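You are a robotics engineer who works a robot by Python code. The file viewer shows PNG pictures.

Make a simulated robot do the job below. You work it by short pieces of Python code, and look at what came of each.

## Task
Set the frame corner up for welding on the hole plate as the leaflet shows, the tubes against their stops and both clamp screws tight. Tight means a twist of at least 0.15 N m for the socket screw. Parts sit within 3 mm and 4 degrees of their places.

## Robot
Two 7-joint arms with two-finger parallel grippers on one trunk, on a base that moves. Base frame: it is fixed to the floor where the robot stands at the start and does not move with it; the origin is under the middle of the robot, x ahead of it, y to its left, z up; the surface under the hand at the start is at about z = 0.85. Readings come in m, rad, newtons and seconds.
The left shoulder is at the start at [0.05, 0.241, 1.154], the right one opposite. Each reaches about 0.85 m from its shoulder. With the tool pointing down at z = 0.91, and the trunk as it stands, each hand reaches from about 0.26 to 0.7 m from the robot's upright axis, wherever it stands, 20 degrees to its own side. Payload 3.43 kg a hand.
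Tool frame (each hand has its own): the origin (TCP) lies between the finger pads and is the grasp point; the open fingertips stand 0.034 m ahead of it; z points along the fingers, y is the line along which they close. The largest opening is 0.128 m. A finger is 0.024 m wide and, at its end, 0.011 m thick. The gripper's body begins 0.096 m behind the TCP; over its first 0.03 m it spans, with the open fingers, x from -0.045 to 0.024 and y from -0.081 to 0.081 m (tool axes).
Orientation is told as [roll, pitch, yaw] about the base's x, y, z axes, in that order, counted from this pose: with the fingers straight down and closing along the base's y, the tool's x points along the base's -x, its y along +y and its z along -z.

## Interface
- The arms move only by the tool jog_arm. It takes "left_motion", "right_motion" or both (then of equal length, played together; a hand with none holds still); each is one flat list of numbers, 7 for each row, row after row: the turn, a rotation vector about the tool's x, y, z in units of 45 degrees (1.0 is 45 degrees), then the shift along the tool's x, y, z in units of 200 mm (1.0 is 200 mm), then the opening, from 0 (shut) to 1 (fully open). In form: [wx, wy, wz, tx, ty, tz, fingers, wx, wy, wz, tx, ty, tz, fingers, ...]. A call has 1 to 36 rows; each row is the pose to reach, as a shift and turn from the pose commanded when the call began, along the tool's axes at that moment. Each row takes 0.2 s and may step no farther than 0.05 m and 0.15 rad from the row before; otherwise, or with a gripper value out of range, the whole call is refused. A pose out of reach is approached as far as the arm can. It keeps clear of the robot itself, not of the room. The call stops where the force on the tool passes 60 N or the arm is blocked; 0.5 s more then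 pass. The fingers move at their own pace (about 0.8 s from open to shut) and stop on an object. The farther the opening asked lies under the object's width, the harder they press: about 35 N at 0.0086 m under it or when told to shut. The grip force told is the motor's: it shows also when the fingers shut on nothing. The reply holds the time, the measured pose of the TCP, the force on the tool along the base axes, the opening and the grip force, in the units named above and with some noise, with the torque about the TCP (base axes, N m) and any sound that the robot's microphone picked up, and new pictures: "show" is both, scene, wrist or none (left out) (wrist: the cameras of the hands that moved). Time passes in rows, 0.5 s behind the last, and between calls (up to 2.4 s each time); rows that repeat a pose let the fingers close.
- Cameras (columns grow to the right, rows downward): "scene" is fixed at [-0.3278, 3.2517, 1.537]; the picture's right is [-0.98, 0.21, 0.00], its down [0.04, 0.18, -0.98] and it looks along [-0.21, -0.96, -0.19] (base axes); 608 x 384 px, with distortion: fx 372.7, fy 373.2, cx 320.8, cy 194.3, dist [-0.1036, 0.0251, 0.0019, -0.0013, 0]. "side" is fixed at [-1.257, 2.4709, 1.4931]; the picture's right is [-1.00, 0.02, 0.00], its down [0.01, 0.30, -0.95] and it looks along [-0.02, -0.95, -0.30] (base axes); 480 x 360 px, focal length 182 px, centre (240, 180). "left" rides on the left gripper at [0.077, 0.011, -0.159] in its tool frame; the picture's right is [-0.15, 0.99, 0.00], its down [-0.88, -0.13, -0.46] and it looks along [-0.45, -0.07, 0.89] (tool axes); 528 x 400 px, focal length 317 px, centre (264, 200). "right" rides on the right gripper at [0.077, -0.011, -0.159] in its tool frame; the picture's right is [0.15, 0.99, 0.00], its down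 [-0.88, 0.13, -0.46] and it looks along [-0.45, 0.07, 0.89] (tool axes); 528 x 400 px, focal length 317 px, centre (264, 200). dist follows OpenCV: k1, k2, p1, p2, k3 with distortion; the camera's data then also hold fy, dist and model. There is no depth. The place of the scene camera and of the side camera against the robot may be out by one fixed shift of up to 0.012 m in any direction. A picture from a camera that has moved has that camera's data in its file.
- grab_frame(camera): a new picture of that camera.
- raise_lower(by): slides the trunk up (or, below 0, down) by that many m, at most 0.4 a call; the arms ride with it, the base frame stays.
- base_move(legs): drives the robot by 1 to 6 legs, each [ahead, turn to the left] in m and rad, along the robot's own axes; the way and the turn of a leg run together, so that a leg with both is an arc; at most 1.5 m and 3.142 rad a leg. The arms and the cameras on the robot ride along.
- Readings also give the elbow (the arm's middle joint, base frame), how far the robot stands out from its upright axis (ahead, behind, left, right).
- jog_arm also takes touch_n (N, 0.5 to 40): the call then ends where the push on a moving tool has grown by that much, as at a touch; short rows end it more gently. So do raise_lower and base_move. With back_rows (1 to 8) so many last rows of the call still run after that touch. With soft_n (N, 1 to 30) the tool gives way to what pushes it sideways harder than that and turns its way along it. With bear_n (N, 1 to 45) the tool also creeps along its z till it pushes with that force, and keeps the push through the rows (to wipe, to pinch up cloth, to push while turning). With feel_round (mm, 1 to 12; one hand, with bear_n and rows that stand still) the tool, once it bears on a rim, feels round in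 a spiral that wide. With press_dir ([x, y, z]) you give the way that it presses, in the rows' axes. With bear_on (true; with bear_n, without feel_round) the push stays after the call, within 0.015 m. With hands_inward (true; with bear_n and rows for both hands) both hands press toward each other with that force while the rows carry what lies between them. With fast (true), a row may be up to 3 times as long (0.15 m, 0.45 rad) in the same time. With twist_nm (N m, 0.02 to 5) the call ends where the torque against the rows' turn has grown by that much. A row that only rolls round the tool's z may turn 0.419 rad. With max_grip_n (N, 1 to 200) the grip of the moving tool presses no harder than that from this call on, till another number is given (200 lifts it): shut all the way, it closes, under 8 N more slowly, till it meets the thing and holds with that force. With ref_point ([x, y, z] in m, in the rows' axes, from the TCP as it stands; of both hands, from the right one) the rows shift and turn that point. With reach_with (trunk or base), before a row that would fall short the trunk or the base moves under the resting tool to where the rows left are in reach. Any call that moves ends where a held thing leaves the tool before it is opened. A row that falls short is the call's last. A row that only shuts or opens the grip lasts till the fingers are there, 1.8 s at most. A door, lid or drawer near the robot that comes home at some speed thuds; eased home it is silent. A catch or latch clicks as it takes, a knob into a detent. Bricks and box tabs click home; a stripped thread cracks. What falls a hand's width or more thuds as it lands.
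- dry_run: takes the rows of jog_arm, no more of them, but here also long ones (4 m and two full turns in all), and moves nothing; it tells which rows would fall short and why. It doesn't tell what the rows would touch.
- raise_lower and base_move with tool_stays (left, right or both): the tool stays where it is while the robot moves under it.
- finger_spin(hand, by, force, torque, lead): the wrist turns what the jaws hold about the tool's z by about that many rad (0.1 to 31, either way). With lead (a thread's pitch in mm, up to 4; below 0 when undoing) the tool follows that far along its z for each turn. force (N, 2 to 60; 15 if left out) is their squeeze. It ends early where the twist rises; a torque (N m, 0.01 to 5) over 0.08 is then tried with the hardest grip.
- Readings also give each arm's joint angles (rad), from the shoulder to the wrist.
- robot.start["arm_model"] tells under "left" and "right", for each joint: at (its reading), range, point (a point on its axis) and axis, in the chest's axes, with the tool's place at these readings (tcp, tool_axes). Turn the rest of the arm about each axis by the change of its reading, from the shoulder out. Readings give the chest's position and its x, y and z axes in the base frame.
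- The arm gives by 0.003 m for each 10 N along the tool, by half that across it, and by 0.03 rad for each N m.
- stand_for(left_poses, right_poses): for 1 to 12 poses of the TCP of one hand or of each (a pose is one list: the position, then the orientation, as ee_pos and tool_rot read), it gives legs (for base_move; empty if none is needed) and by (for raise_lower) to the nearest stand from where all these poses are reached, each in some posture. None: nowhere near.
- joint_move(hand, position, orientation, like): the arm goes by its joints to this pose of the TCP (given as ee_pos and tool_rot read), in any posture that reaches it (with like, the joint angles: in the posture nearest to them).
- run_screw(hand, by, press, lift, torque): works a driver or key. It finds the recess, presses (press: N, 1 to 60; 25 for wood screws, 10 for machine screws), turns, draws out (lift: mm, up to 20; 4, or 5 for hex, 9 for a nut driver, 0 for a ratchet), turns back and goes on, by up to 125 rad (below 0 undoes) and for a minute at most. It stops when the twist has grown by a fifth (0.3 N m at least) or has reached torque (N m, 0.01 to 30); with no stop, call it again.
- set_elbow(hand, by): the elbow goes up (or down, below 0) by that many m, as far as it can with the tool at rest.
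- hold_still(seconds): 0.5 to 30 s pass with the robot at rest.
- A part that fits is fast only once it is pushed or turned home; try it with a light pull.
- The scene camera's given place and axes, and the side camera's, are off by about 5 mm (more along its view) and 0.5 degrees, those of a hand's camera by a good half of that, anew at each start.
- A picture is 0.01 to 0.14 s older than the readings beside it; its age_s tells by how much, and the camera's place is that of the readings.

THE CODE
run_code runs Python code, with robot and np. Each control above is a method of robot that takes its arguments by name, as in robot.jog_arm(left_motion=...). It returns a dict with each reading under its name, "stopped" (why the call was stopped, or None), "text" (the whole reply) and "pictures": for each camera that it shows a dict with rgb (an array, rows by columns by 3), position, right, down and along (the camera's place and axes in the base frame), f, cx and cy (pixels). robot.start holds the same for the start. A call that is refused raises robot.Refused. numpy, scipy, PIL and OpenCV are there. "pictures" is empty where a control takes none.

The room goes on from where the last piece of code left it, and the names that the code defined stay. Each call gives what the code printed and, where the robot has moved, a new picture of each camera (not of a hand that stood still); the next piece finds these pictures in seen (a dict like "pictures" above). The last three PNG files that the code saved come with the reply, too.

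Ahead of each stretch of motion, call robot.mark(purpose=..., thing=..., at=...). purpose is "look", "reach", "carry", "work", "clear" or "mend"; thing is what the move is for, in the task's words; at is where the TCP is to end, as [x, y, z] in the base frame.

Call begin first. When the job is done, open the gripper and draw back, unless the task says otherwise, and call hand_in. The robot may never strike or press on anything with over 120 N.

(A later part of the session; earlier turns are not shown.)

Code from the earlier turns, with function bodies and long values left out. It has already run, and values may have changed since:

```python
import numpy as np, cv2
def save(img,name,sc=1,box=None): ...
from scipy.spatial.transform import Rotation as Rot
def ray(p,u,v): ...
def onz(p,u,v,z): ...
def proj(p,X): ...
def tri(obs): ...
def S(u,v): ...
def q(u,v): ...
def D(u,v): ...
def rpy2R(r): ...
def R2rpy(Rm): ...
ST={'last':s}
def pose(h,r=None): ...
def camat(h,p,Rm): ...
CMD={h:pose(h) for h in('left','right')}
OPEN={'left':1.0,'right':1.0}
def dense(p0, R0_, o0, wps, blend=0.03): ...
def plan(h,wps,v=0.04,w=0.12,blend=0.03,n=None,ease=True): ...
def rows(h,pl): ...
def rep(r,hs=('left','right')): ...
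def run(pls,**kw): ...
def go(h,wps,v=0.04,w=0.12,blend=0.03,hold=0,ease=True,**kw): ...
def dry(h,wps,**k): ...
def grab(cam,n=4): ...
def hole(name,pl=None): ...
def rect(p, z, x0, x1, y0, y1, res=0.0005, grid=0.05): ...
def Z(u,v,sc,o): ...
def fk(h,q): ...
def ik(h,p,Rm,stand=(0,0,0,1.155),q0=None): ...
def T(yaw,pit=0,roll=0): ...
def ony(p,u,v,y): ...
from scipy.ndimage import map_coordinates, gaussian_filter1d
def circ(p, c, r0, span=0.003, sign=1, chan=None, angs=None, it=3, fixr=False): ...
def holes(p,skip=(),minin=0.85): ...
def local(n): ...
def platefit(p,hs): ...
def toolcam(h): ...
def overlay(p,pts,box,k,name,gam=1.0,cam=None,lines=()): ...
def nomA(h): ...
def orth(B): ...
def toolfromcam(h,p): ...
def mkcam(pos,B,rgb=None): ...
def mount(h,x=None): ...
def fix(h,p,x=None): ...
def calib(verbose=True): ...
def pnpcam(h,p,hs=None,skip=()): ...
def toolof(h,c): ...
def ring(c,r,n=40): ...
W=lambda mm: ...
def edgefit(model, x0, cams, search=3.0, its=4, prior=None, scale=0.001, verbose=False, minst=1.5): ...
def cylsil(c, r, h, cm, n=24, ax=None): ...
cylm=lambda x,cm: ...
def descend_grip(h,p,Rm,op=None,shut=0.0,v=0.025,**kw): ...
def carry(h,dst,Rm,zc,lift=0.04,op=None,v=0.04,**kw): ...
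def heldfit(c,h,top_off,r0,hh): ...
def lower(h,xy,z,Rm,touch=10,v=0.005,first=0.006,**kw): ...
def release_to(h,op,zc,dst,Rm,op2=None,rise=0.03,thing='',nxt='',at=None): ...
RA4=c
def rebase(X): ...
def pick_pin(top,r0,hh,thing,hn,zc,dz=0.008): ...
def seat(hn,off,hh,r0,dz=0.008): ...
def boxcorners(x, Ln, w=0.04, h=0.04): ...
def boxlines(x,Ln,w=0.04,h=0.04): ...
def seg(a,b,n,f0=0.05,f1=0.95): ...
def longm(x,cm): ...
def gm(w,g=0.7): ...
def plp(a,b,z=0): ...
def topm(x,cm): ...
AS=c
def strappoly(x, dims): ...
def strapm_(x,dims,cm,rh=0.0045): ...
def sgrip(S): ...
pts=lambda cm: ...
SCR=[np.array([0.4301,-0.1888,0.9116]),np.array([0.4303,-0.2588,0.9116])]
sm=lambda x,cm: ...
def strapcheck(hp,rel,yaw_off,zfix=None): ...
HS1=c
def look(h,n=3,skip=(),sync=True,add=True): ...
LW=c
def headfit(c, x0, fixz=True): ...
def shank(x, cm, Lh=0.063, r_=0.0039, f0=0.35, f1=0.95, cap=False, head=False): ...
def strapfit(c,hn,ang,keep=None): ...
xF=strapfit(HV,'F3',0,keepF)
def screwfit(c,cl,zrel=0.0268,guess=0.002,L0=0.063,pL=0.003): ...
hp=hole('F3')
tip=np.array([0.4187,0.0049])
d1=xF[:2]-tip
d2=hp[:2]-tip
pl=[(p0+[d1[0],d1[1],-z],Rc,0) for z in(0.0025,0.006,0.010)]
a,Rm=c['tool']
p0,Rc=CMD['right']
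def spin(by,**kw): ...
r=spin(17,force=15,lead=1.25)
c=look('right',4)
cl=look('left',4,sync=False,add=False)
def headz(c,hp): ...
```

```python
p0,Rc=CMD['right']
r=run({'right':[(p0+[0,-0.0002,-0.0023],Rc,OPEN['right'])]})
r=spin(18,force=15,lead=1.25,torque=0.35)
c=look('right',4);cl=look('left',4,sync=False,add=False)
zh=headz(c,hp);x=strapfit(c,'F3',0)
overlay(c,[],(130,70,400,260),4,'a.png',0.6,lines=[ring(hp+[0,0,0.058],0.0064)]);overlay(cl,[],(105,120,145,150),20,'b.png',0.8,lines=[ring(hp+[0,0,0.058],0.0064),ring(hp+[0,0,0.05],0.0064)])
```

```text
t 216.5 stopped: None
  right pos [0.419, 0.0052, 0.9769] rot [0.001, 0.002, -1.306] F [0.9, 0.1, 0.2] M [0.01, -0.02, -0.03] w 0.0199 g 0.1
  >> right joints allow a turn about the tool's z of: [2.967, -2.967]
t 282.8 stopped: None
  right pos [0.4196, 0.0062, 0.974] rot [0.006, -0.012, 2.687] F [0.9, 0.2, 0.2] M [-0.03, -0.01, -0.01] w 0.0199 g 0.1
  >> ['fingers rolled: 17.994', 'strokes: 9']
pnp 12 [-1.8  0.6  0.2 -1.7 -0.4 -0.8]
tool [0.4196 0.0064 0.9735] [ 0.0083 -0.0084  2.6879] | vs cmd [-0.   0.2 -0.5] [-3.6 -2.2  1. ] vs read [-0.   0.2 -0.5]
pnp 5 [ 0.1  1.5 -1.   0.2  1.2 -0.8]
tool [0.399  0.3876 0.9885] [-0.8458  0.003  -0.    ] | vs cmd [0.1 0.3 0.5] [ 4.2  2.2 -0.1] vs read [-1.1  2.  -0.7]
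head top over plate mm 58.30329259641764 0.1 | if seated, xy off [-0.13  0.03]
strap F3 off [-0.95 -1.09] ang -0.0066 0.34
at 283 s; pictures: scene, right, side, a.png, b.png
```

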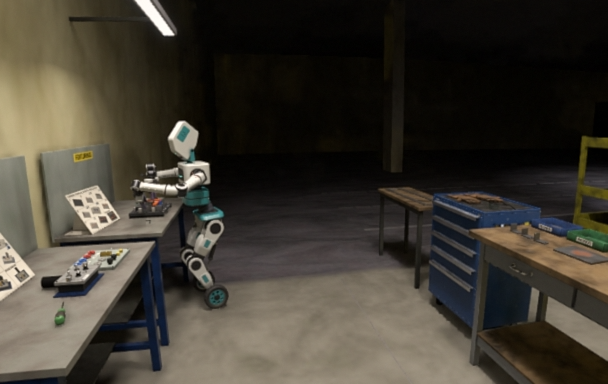

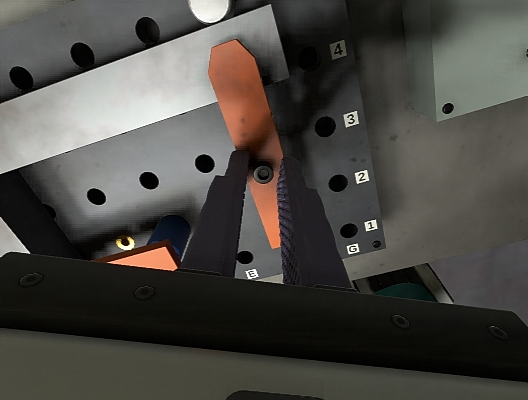

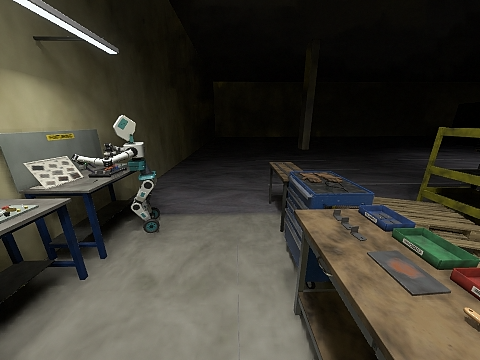

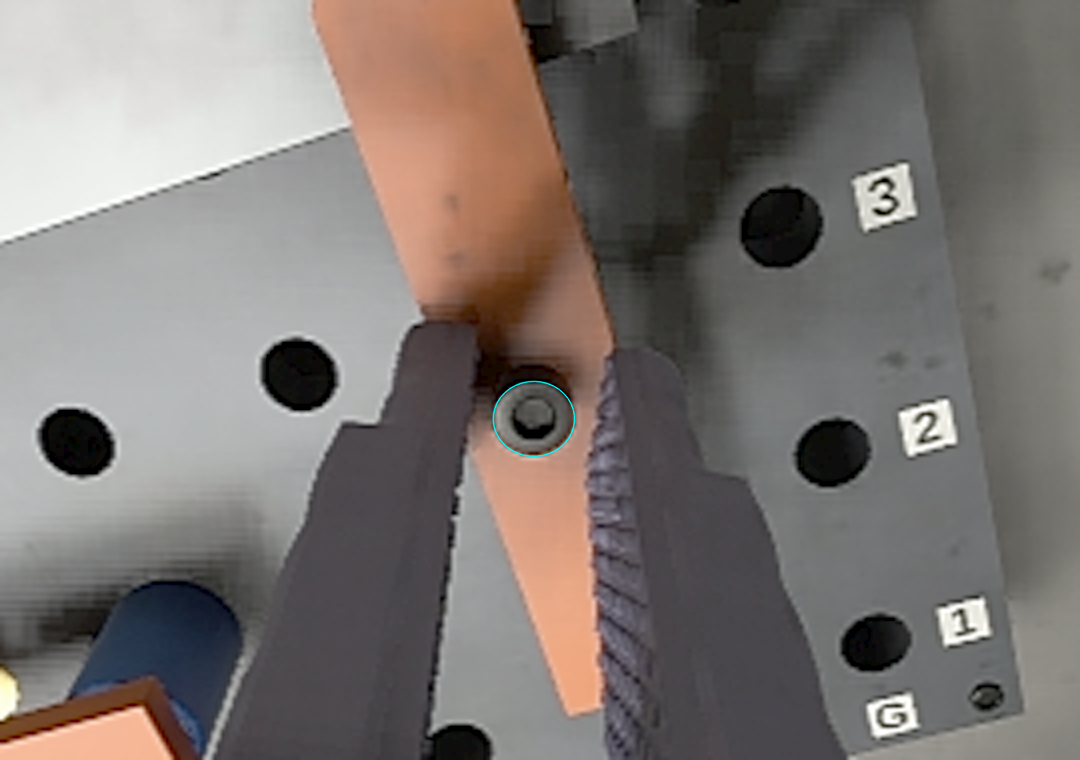

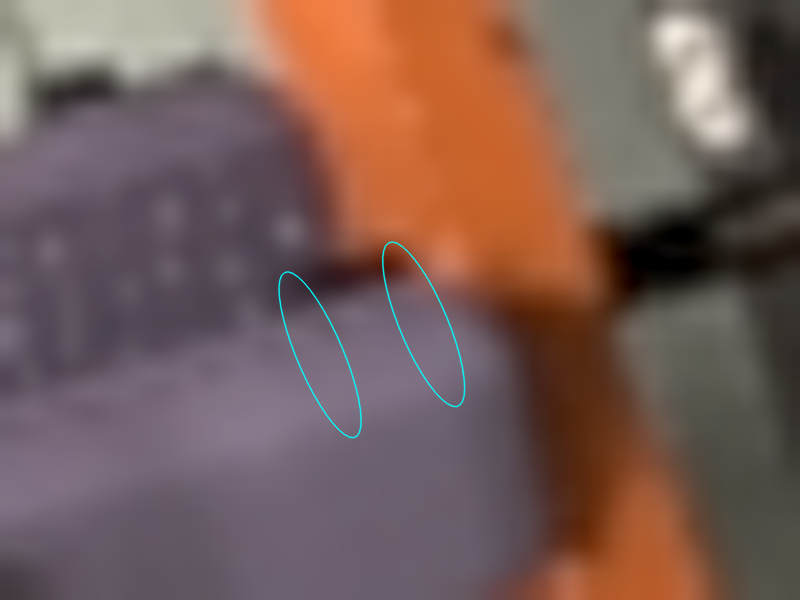

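```python
print(r['text'])
print({k:v for k,v in r.items() if k not in('text','pictures') and not k.startswith('left')})
HEX0=grab('right',8)
save(gm(HEX0['rgb'][155:195,243:283],0.6),'a.png',20)
```

```text
time_s: 282.8
left_ee_pos: [0.4001, 0.3856, 0.9892]
left_tool_rot: [-0.846, 0.002, 0.002]
left_force: [0.0, 0.0, 0.0]
left_mean force: [0.07, -0.01, 0.03]
left_moment: [0.0, -0.03, -0.04]
left_width: 0.0477
left_grasp_force: 0.2
left_joint angles: [1.246, 0.899, -1.049, 1.314, -0.977, 1.717, -3.004]
left_elbow: [0.1041, 0.5377, 1.0911]
right_ee_pos: [0.4196, 0.0062, 0.974]
right_tool_rot: [0.006, -0.012, 2.687]
right_force: [0.9, 0.2, 0.2]
right_mean force: [0.0, -0.71, -0.2]
right_moment: [-0.03, -0.01, -0.01]
right_width: 0.0199
right_grasp_force: 0.1
right_joint angles: [1.381, 0.639, -1.138, 2.114, -1.525, 1.92, 2.264]
right_elbow: [0.4708, -0.2713, 1.1078]
trunk travel left (down, up): [-0.319, 0.082]
robot x, y, heading: [0.0405, 0.0087, 0.353]
stands out: [0.586, 0.28, 0.541, 0.48]
chest position: [0.0373, 0.0074, 1.148]
chest axes: [[0.9366, 0.3505, 0.0], [-0.3505, 0.9366, 0.0], [0.0, 0.0, 1.0]]
fingers rolled: 17.994
strokes: 9
{'stopped': None, 'time_s': 282.8, 'right_ee_pos': [0.4196, 0.0062, 0.974], 'right_tool_rot': [0.006, -0.012, 2.687], 'right_force': [0.9, 0.2, 0.2], 'right_mean force': [0.0, -0.71, -0.2], 'right_moment': [-0.03, -0.01, -0.01], 'right_width': 0.0199, 'right_grasp_force': 0.1, 'right_joint angles': [1.381, 0.639, -1.138, 2.114, -1.525, 1.92, 2.264], 'right_elbow': [0.4708, -0.2713, 1.1078], 'trunk travel left (down, up)': [-0.319, 0.082], 'robot x, y, heading': [0.0405, 0.0087, 0.353], 'stands out': [0.586, 0.28, 0.541, 0.48], 'chest position': [0.0373, 0.0074, 1.148], 'chest axes': [[0.9366, 0.3505, 0.0], [-0.3505, 0.9366, 0.0], [0.0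, 0.0, 1.0]], 'fingers rolled': 17.994, 'strokes': 9}
at 283 s; pictures: a.png
```

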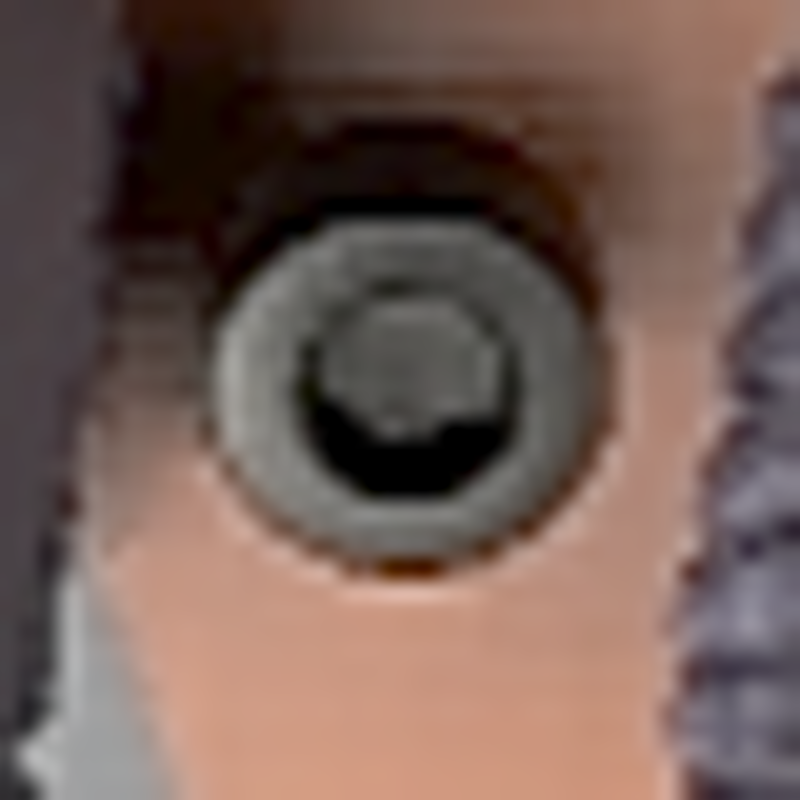

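```python
p0,Rc=CMD['right']
r=run({'right':[(p0,Rc,0)]},max_grip_n=200)
def twist(ang,step=0.05,hold=0,**kw):
    p0,Rc=CMD['right'];n=int(round(abs(ang)/step))
    pl=[(p0,Rc@Rot.from_rotvec([0,0,ang*(i+1)/n]).as_matrix(),0) for i in range(n)];pl+=[pl[-1]]*hold
    return run({'right':pl},**kw)
r=twist(0.3,twist_nm=0.3)
```

```text
t 283.6 stopped: None
  right pos [0.4195, 0.0063, 0.9739] rot [0.008, -0.012, 2.687] F [0.0, -1.3, 0.7] M [-0.06, 0.06, -0.05] w 0.0116 g 34.8
  >> right joints allow a turn about the tool's z of: [0.698, -5.236]
t 285.1 stopped: None
  right pos [0.4188, 0.0077, 0.9734] rot [0.002, -0.006, 2.396] F [0.8, -0.5, 3.0] M [0.01, -0.04, 0.14] w 0.0116 g 34.9
  >> right joints allow a turn about the tool's z of: [0.349, -5.411]
at 285 s; pictures: scene, right, side
```

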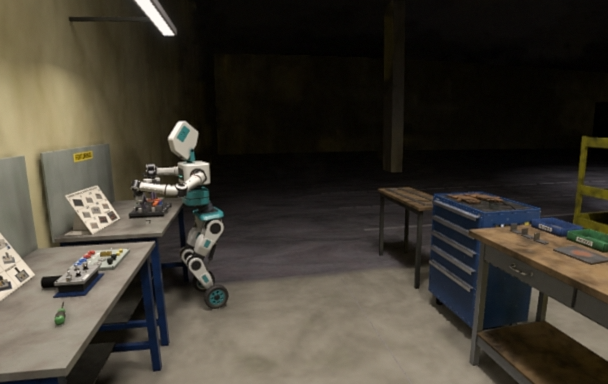

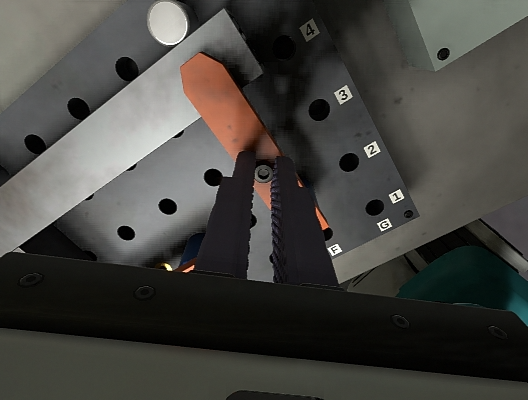

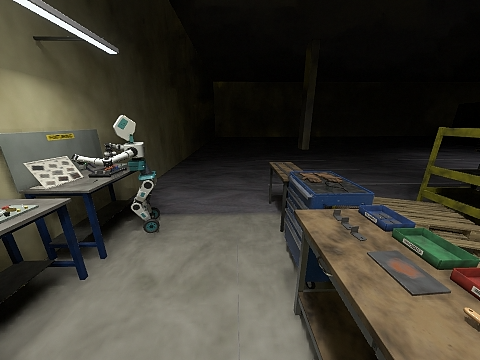

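```python
c1=look('right',8,sync=False,add=False)
c0=pnpcam('right',HEX0)[0]
def headview(c,hp,z=0.058): return gm(rect(c,hp[2]+z,hp[0]-0.009,hp[0]+0.009,hp[1]-0.009,hp[1]+0.009,0.00003,0),0.6)
save(np.hstack([headview(c0,hp),headview(c1,hp)]),'a.png')
x=strapfit(c1,'F3',0)
```

```text
pnp 9 [-1.2  1.1 -0.7 -0.6  2.  13.4]
tool [0.4188 0.0067 0.9731] [ 0.0023 -0.005   2.4102] | vs cmd [-0.7  0.2 -0.5] [ 2.8 -7.6 22.9] vs read [ 0.  -1.  -0.3]
strap F3 off [-0.83 -1.23] ang -0.0071 0.25
at 285 s; pictures: a.png
```

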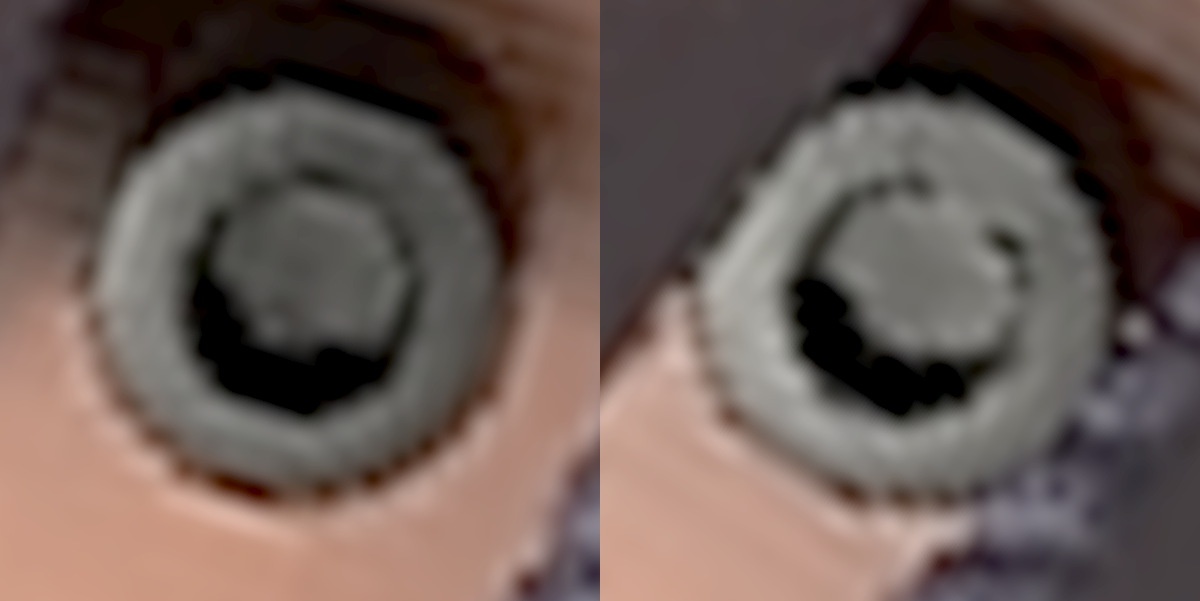

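```python
ms=[]
for i in range(4):
    r=robot.hold_still(seconds=0.5);ms.append(r['right_moment']);print(r['right_moment'],r['right_tool_rot'],r.get('right_mean force'),[k for k in r if 'mean' in k])
ST['last']=r
print(np.mean(ms,0))
c1=look('right',4,sync=False,add=False)
```

```text
[-0.02, -0.02, 0.08] [0.002, -0.007, 2.392] [0.13, -0.31, 2.96] ['left_mean force', 'right_mean force']
[0.03, -0.02, 0.08] [0.002, -0.007, 2.39] [-0.07, -0.01, 2.64] ['left_mean force', 'right_mean force']
[0.02, 0.0, 0.03] [0.002, -0.007, 2.39] [0.06, 0.18, 2.41] ['left_mean force', 'right_mean force']
[0.01, -0.03, 0.07] [0.002, -0.007, 2.39] [-0.56, -0.12, 2.79] ['left_mean force', 'right_mean force']
[ 0.01   -0.0175  0.065 ]
pnp 8 [-1.1 -0.7  0.  -0.3  0.7  0.6]
tool [0.419  0.0068 0.9731] [ 0.003  -0.0057  2.3905] | vs cmd [-0.6  0.4 -0.5] [ 2.7 -6.6  3.2] vs read [ 0.2 -0.9 -0.3]
at 287 s; pictures: scene, side
```

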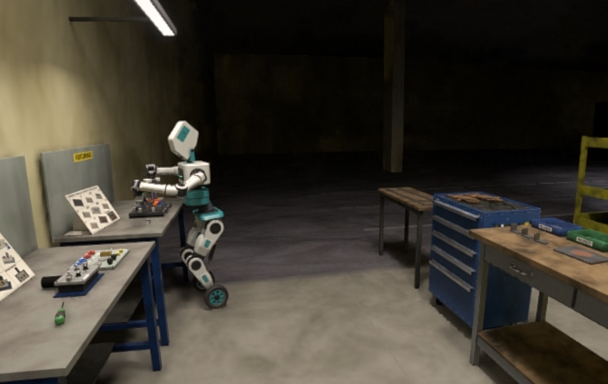

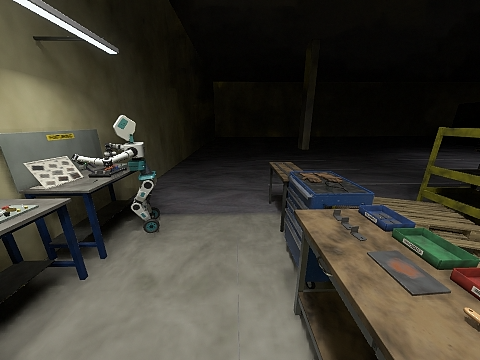

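```python
r=twist(0.3,step=0.05,twist_nm=0.14)
```

```text
t 289.4 stopped: None
  right pos [0.4197, 0.0088, 0.9733] rot [0.003, -0.011, 2.09] F [-1.7, 3.2, -0.4] M [0.07, 0.0, 0.11] w 0.0122 g 34.4
  >> right joints allow a turn about the tool's z of: [0.175, -5.76]
at 289 s; pictures: scene, right, side
```

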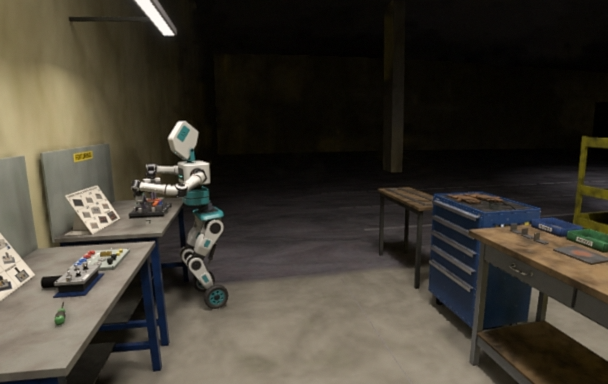

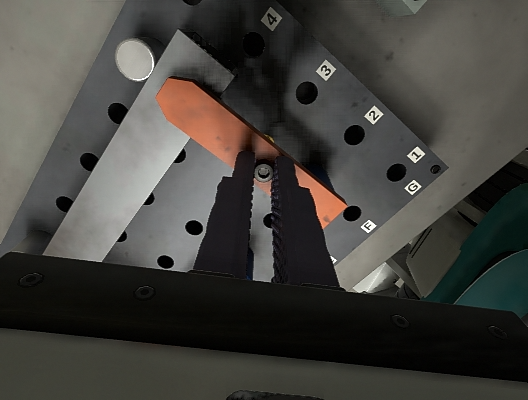

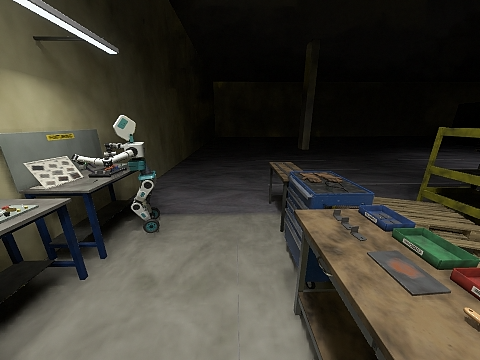

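```python
g_=[robot.grab_frame(camera='right') for i in range(3)]
c2=look('right',6,sync=False,add=False)
save(np.hstack([headview(c0,hp),headview(c2,hp)]),'a.png')
ws=[rect(cm,0.8513,0.33,0.42,0.35,0.5,0.0002,0.01) for cm in(pnpcam('right',RA4['raw'])[0],pnpcam('left',AS['raw'])[0],LW,HS1)]
save(np.vstack([np.hstack(ws[:2]),np.hstack(ws[2:])]),'b.png')
save(gm(LW['rgb'][50:150,380:528],0.6),'c.png',9)
```

```text
pnp 6 [-0.9 -0.  -1.6 -0.4  1.  10. ]
tool [0.4189 0.0074 0.9728] [ 0.0048 -0.0094  2.1026] | vs cmd [-0.7  1.  -0.7] [ 6.9 -4.  15.3] vs read [-0.8 -1.4 -0.5]
at 289 s; pictures: a.png, b.png, c.png
```

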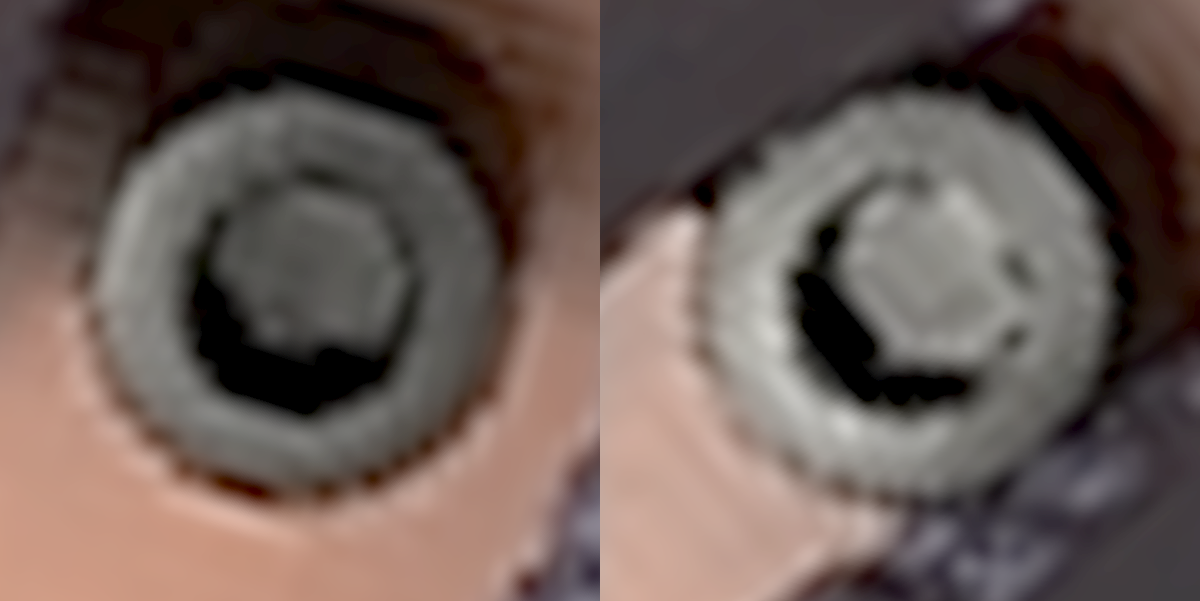

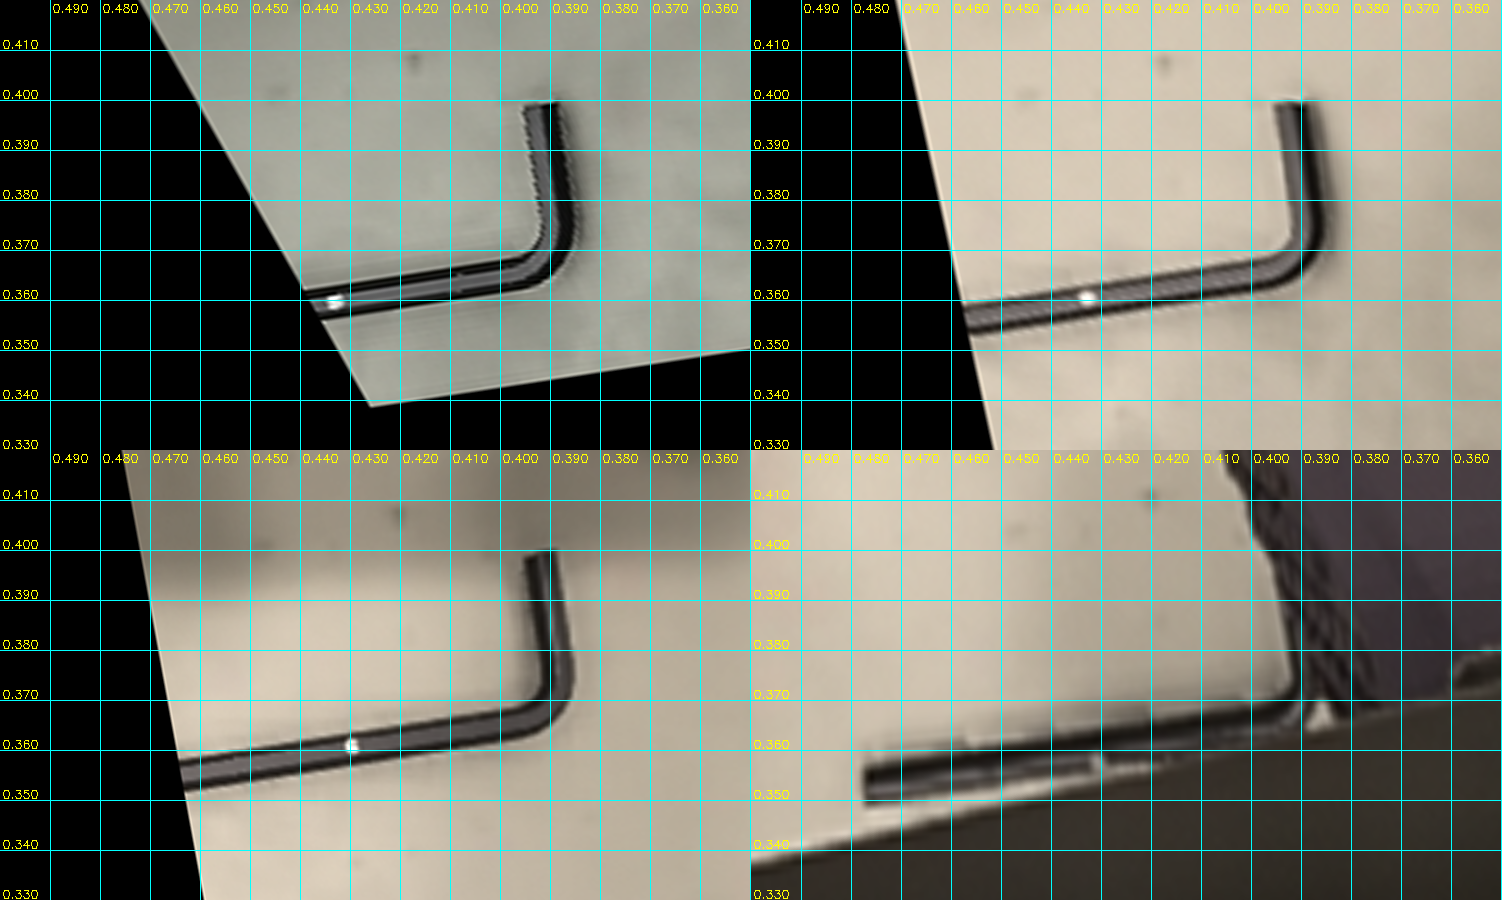

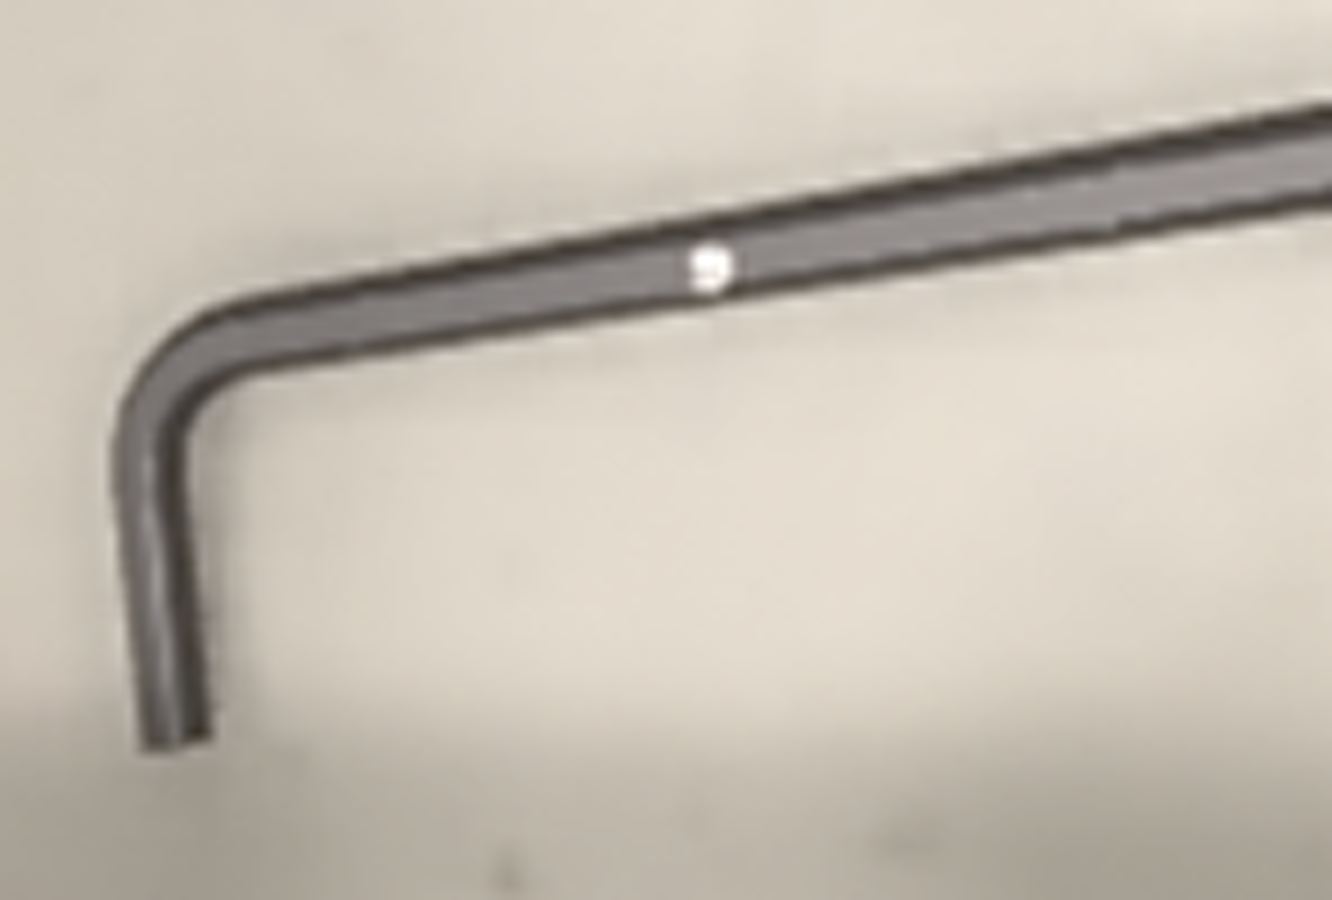

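```python
def hexang(c,hp,z=0.058):
    g=c['rgb'].astype(float).mean(2)
    x,_,_=headfit(c,[hp[0],hp[1],hp[2]+z]) if False else (np.array([hp[0],hp[1],hp[2]+z]),0,0)
    def m(y,cm):
        X=[];Tn=[]
        V=[np.array([y[0],y[1],x[2]])+y[3]*np.array([np.cos(y[2]+k*np.pi/3),np.sin(y[2]+k*np.pi/3),0]) for k in range(7)]
        for k in range(6):
            a,b=seg(V[k],V[k+1],7,0.12,0.88);X.append(a);Tn.append(b)
        return np.vstack(X),np.vstack(Tn)
    best=[]
    for a0 in np.arange(0,60,3):
        sc_=-1e9
        for dx in(-4,-2,0,2,4):
            for dy in(-4,-2,0,2,4):
                X,Tn=m([x[0]+dx*1e-4,x[1]+dy*1e-4,np.radians(a0),0.00355],c);N=np.stack([Tn[:,1],-Tn[:,0],0*Tn[:,0]],1)
                f=lambda Y:map_coordinates(g,proj(c,Y)[:,::-1].T,order=1)
                sc_=max(sc_,(f(X+N*0.0003)-f(X-N*0.0003)).mean())
        best.append(sc_)
    best=np.array(best);z_=(best*np.exp(1j*np.radians(np.arange(0,60,3))*6)).sum()
    return np.degrees(np.angle(z_))/6%60,abs(z_)/len(best),best.mean()
for cm in(c0,c1,c2): print(hexang(cm,hp), 'tool yaw',np.degrees(R2rpy(toolof('right',cm)[1])[2]))
save(gm(np.hstack([cm['rgb'][160:190,249:279] for cm in(c0,c1,c2)]),0.6),'a.png',16)
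```

```text
(np.float64(12.476882154529967), np.float64(0.9542354356788723), np.float64(19.245653154181802)) tool yaw 154.01193553460283
(np.float64(21.211513269916992), np.float64(0.7086952328214073), np.float64(28.111886388161565)) tool yaw 136.96340173880688
(np.float64(15.581254144375189), np.float64(0.7742324480764907), np.float64(32.50911098369541)) tool yaw 120.47119033814462
at 289 s; pictures: a.png
```

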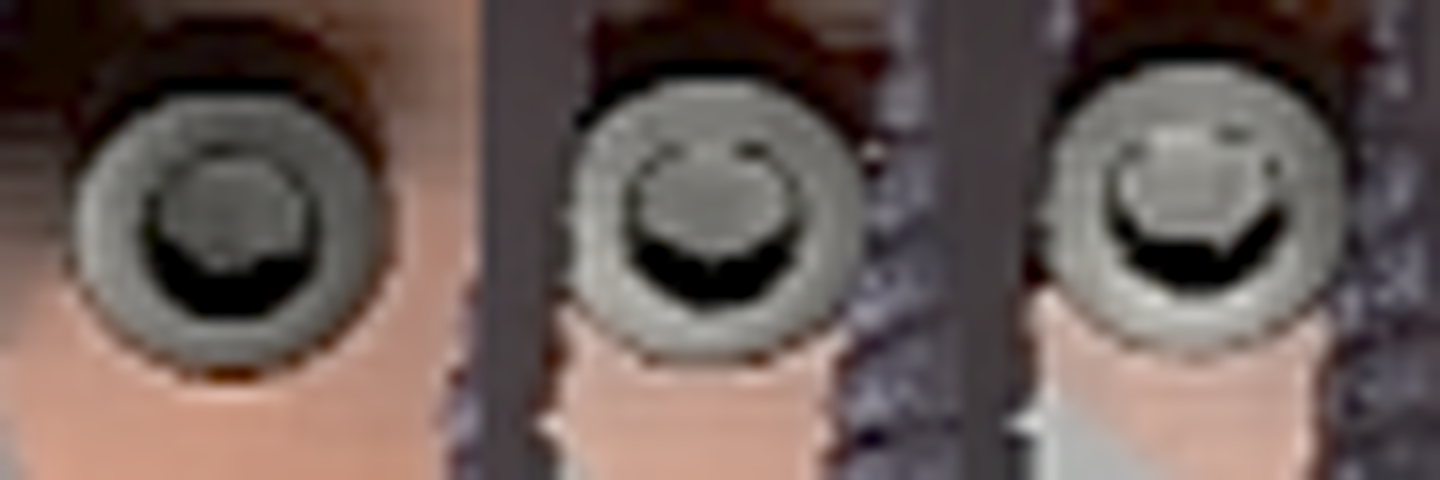

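```python
HEXF=16.0
CMD['right']=(np.array([0.4193,0.0070,0.9731]),T(2.087,-0.005,0.003))
YS=-np.pi
r=release_to('right',W(26),1.01,SCR[0]+[0,0,0.06],T(YS),W(26),rise=0.025,thing='clamp screw at F3',nxt='second clamp screw',at=SCR[0]+[0,0,0.0263])
c=look('right');x,pts_,e=headfit(c,SCR[0]);print(x,e)
overlay(c,pts_,(200,100,330,210),7,'a.png',0.7)
```

```text
t 290.8 stopped: None
  right pos [0.4207, 0.0075, 1.0004] rot [0.008, -0.003, 2.09] F [-0.5, -0.7, 0.0] M [0.03, -0.01, -0.01] w 0.0256 g 0.1
  >> right joints allow a turn about the tool's z of: [0.175, -5.76]
t 293.7 stopped: None
  right pos [0.4314, -0.1876, 0.9725] rot [0.004, -0.007, -3.139] F [1.3, 0.6, 0.4] M [-0.01, -0.01, -0.04] w 0.0256 g 0.1
  >> right joints allow a turn about the tool's z of: [1.571, -4.189]
pnp 5 [-0.9 -1.5 -1.1 -1.9  0.6  1. ]
tool [ 0.4304 -0.1888  0.9716] [ 0.005  -0.0064 -3.1399] | vs cmd [ 0.3 -0.   0. ] [-5.   6.4  1.7] vs read [-1.  -1.2 -0.9]
[ 0.4301 -0.1888  0.9116  0.0063] 0.08756586685526205
at 294 s; pictures: scene, right, side, a.png
```

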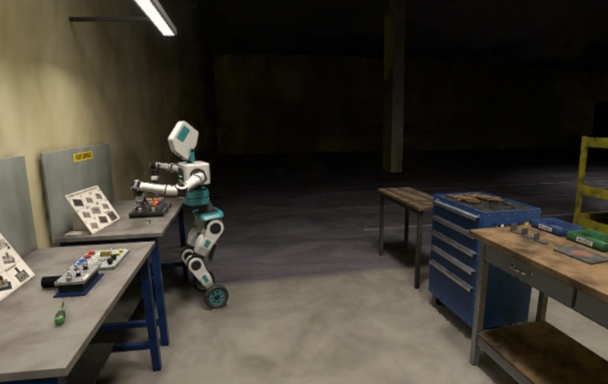

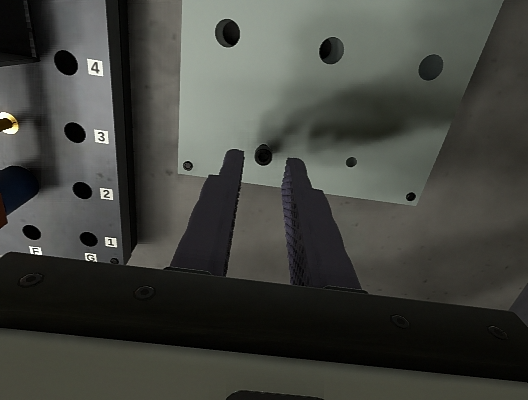

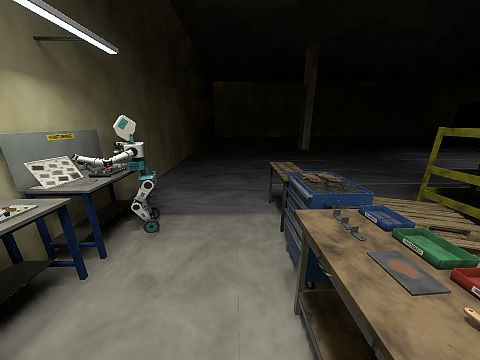

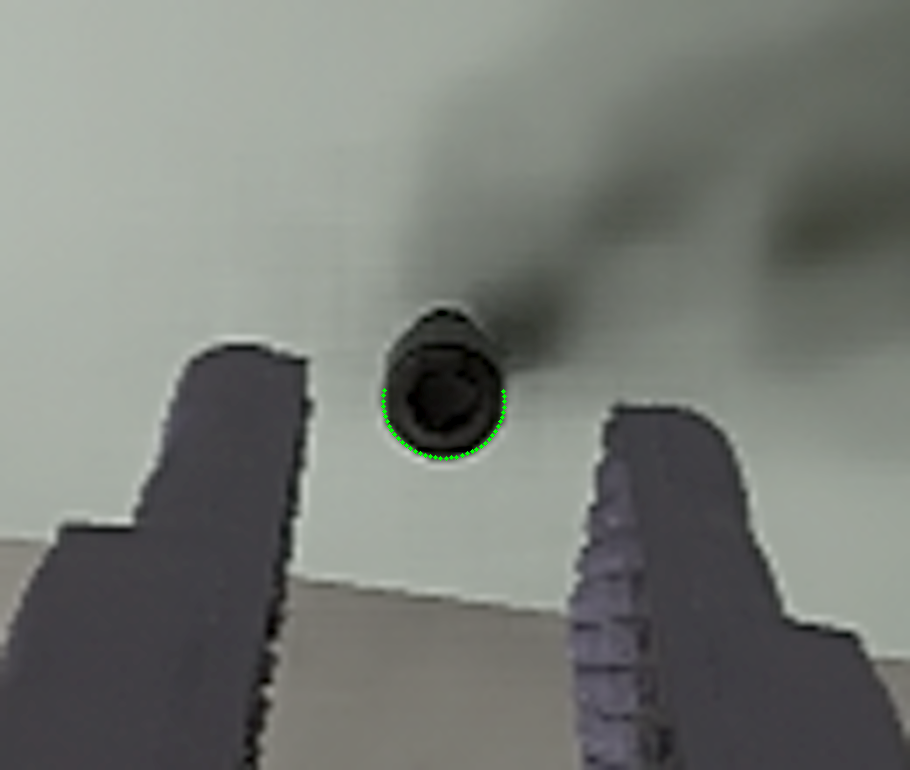

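```python
a,Rm=c['tool'];CMD['right']=(a,Rot.from_rotvec([-0.0035,0.0045,0.001]).as_matrix()@T(YS))
g=np.array([x[0],x[1],0.9378])
r=go('right',[(g,T(YS),W(22))],v=0.016)
c=look('right');a,Rm=c['tool'];x,pts_,e=headfit(c,[g[0],g[1],SCR[0][2]]);d=x[:3]-a;print('rel',d*1000)
assert np.linalg.norm(d[:2])<0.003
p0,Rc=CMD['right'];p1=p0+[d[0]*0.8,d[1]*0.8,(0.9378-a[2])*0.7]
r=run({'right':[(p1,Rc,W(20)),(p1,Rc,0)]})
assert 0.009<r['right_width']<0.0145
c=look('right',sync=False);ZREL=c['tool'][0][2]-0.9116;print('zrel',ZREL)
hp=hole('C2')
robot.mark(purpose='carry',thing='clamp screw to the strap at C2',at=(hp+[0,0,0.089]).tolist())
r=carry('right',hp+[0,0,0.05+0.089+0.007],T(YS),1.06,lift=0.052)
c=look('right',4);HV2=c;cl=look('left',6,sync=False,add=False)
y,hz,m=screwfit(c,cl,zrel=ZREL,guess=0.0,pL=0.0003)
xC=strapfit(c,'C2',np.pi/2)
overlay(c,m(y,c)[0],(220,120,310,200),10,'a.png',0.6);overlay(cl,m(y,cl)[0],(70,80,180,140),10,'b.png',0.7)
```

```text
t 294.9 stopped: None
  right pos [0.4295, -0.1896, 0.9382] rot [-0.007, -0.006, -3.141] F [1.2, -0.8, -1.0] M [0.0, 0.0, 0.0] w 0.0221 g 0.2
  >> right joints allow a turn about the tool's z of: [1.571, -4.189]
pnp 3 [-0.6 -1.  -0.5 -1.1  0.3  0.9]
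tool [ 0.4306 -0.1889  0.9384] [-0.0038 -0.0041 -3.1394] | vs cmd [ 0.4 -0.1  0.6] [3.7 4.1 2.2] vs read [1.1 0.7 0.2]
rel [ -0.3366   0.089  -26.7891]
t 295.9 stopped: None
  right pos [0.4293, -0.1896, 0.9382] rot [-0.003, 0.001, -3.139] F [0.0, -0.1, -0.1] M [0.03, 0.01, 0.0] w 0.0115 g 35.0
  >> right joints allow a turn about the tool's z of: [1.571, -4.189]
pnp 3 [-1.3 -1.  -0.9 -1.3  0.6  0.7]
tool [ 0.4299 -0.1893  0.9385] [-0.0021  0.0018 -3.1395] | vs cmd [-0.4 -0.4  0.5] [ 1.2 -2.8  1.5] vs read [0.6 0.3 0.3]
zrel 0.02691650769397058
t 299.3 stopped: None
  right pos [0.37, 0.1568, 1.038] rot [-0.004, 0.001, -3.139] F [0.2, 0.3, -0.3] M [-0.01, -0.03, -0.05] w 0.0115 g 34.8
  >> right joints allow a turn about the tool's z of: [1.92, -4.887]
pnp 9 [-0.6 -0.8  0.8 -0.6  3.7 -0. ]
tool [0.3701 0.1563 1.0371] [-0.0062 -0.0005 -3.1397] | vs cmd [0.9 0.1 2.8] [6.2 0.5 1.9] vs read [ 0.1 -0.5 -0.9]
pnp 4 [ 0.2  1.3 -1.1  0.3  1.  -0.6]
tool [0.3992 0.3873 0.9885] [-0.8455  0.0026  0.    ] | vs cmd [ 0.3 -0.   0.5] [ 4.4  1.8 -0.1] vs read [-0.7  2.3  0.1]
head [0.3704 0.1567] tip [0.3701 0.1571] left bias, r, L [-0.0002  0.0036  0.0634] e 0.21 head rel [0.24 0.25] lean [-0.0044  0.0068]
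strap C2 off [-0.51 -0.45] ang 0.0035 0.11
at 299 s; pictures: scene, right, side, a.png, b.png
```

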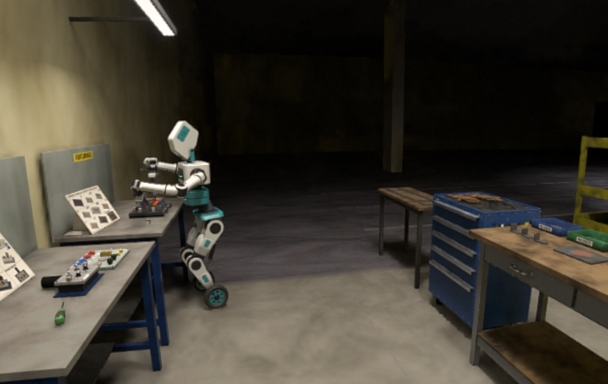

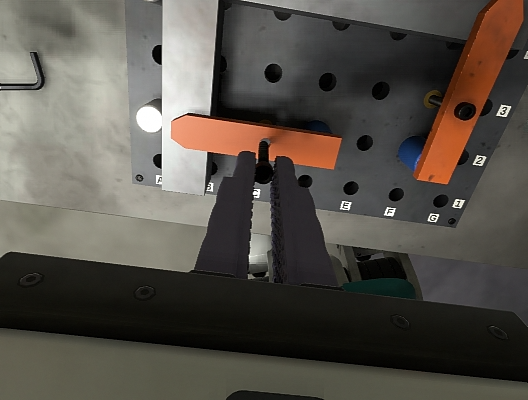

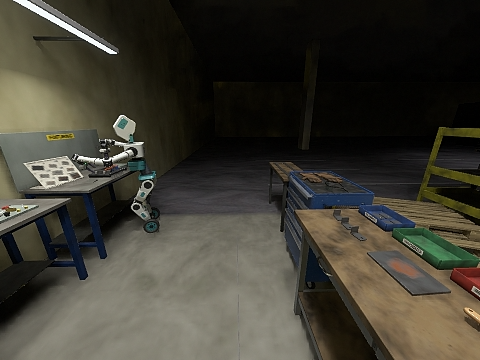

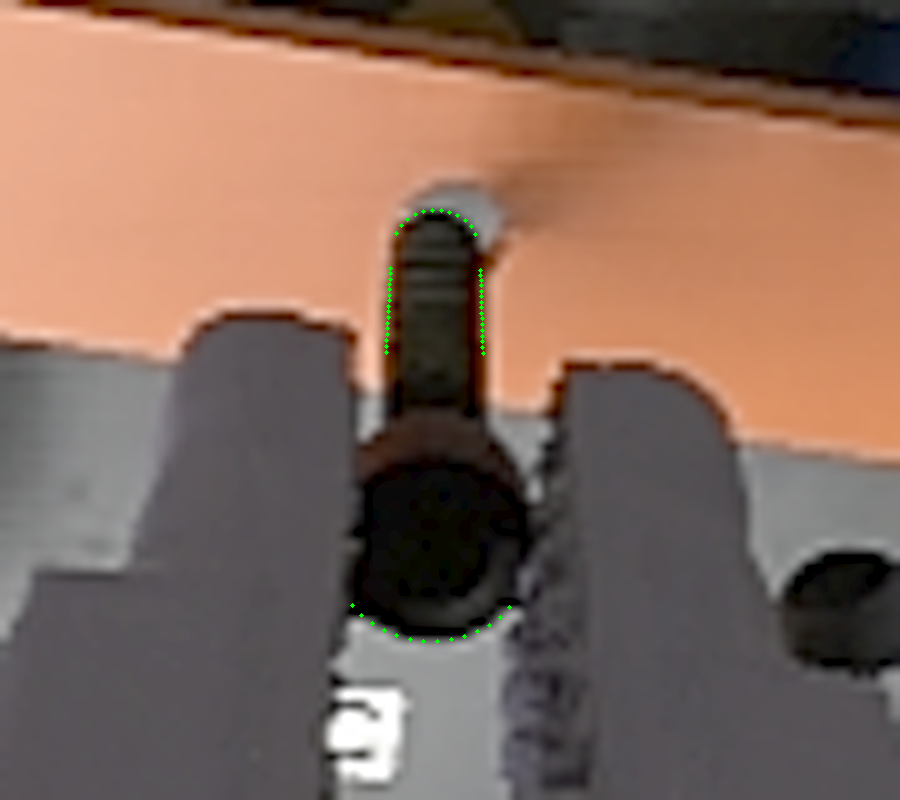

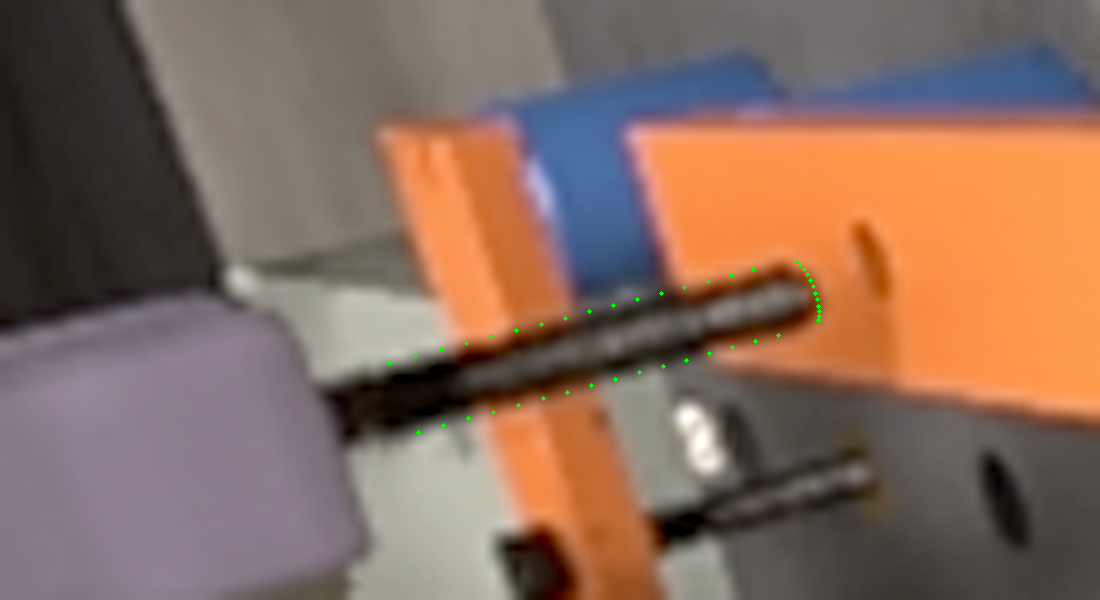

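```python
p0,Rc=CMD['right'];d=xC[:2]-y[2:4]
TIPREL=HV2['tool'][1].T@(np.array([y[2],y[3],hz-0.063])-HV2['tool'][0])
pl=[(p0+[d[0]*0.6,d[1]*0.6,-0.003],Rc,0),(p0+[d[0]*0.85,d[1]*0.85,-0.0058],Rc,0)]
r=run({'right':pl})
c=look('right',4);a,Rm=c['tool'];tip=a+Rm@TIPREL;print('tip - strap hole',((tip[:2]-xC[:2])*1000).round(2),tip[2]-0.9383)
overlay(c,[],(220,120,310,200),6,'c.png',0.6,lines=[ring(tip,0.0035)])
p0,Rc=CMD['right'];d1=(xC[:2]-tip[:2])*0.9;d2=hp[:2]-tip[:2]
assert np.linalg.norm(d1)<0.002
pl=[(p0+[d1[0],d1[1],-z],Rc,0) for z in(0.001,0.005,0.010)]
for z in np.arange(0.015,0.0585,0.0048):
    f=min(1,(z-0.01)/0.036);dd=d1+(d2-d1)*f
    pl.append((p0+[dd[0],dd[1],-z],Rc,0))
r=run({'right':pl},touch_n=4)
c=look('right',4);cl=look('left',4,sync=False,add=False)
a,Rm=c['tool'];print('tip rel insert',(a+Rm@TIPREL-hp)*1000,'tool rel',(a-hp)*1000)
overlay(c,[],(190,90,340,220),6,'a.png',0.6);overlay(cl,[],(110,70,220,140),10,'b.png',0.6,lines=[np.array([hp,hp+[0,0,0.07]])])
```

```text
t 300.1 stopped: None
  right pos [0.3688, 0.1549, 1.0302] rot [-0.003, 0.001, -3.139] F [-0.1, 0.2, -0.3] M [0.0, -0.02, -0.01] w 0.0115 g 34.8
  >> right joints allow a turn about the tool's z of: [1.92, -4.887]
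pnp 7 [-1.1 -0.4  0.8 -0.8  1.1 -0.4]
tool [0.3677 0.1546 1.0301] [-0.0031  0.001  -3.1407] | vs cmd [-1.3 -0.5 -1.2] [ 1.6 -1.1  0.5] vs read [-1.1 -0.3 -0.1]
tip - strap hole [-0.97 -0.57] 0.001860215487188066
t 303.3 stopped: stopped in row 13 (right hand): the force on the tool changed by as much as was asked; the commanded pose now lies on the row's line, as far along as the tool got
  right pos [0.3696, 0.1563, 0.9792] rot [-0.003, 0.001, -3.139] F [0.5, 0.9, 0.3] M [-0.01, -0.02, -0.04] w 0.0115 g 34.6
  >> right joints allow a turn about the tool's z of: [1.047, -4.887] | stopped in row 13 (right hand): the force on the tool changed by as much as was asked; the commanded pose now lies on the row's line, as far along as the tool got
pnp 8 [-1.2 -0.4 -1.1  0.8  0.7 -0.9]
tool [0.3691 0.1558 0.978 ] [-0.0051 -0.0009 -3.14  ] | vs cmd [-0.5 -0.5 -1.2] [ 2.1  2.  -1. ] vs read [-0.5 -0.5 -1.2]
pnp 5 [ 0.2  1.5 -0.9  0.5  1.4 -1.1]
tool [0.399  0.3876 0.9884] [-0.8457  0.0033 -0.0003] | vs cmd [0.2 0.3 0.5] [ 4.3  2.5 -0.4] vs read [-0.8  2.5  0.2]
tip rel insert [-0.2659  0.4163 -0.216 ] tool rel [-0.1775 -0.3374 89.7008]
at 303 s; pictures: scene, right, side, c.png, a.png, b.png
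```

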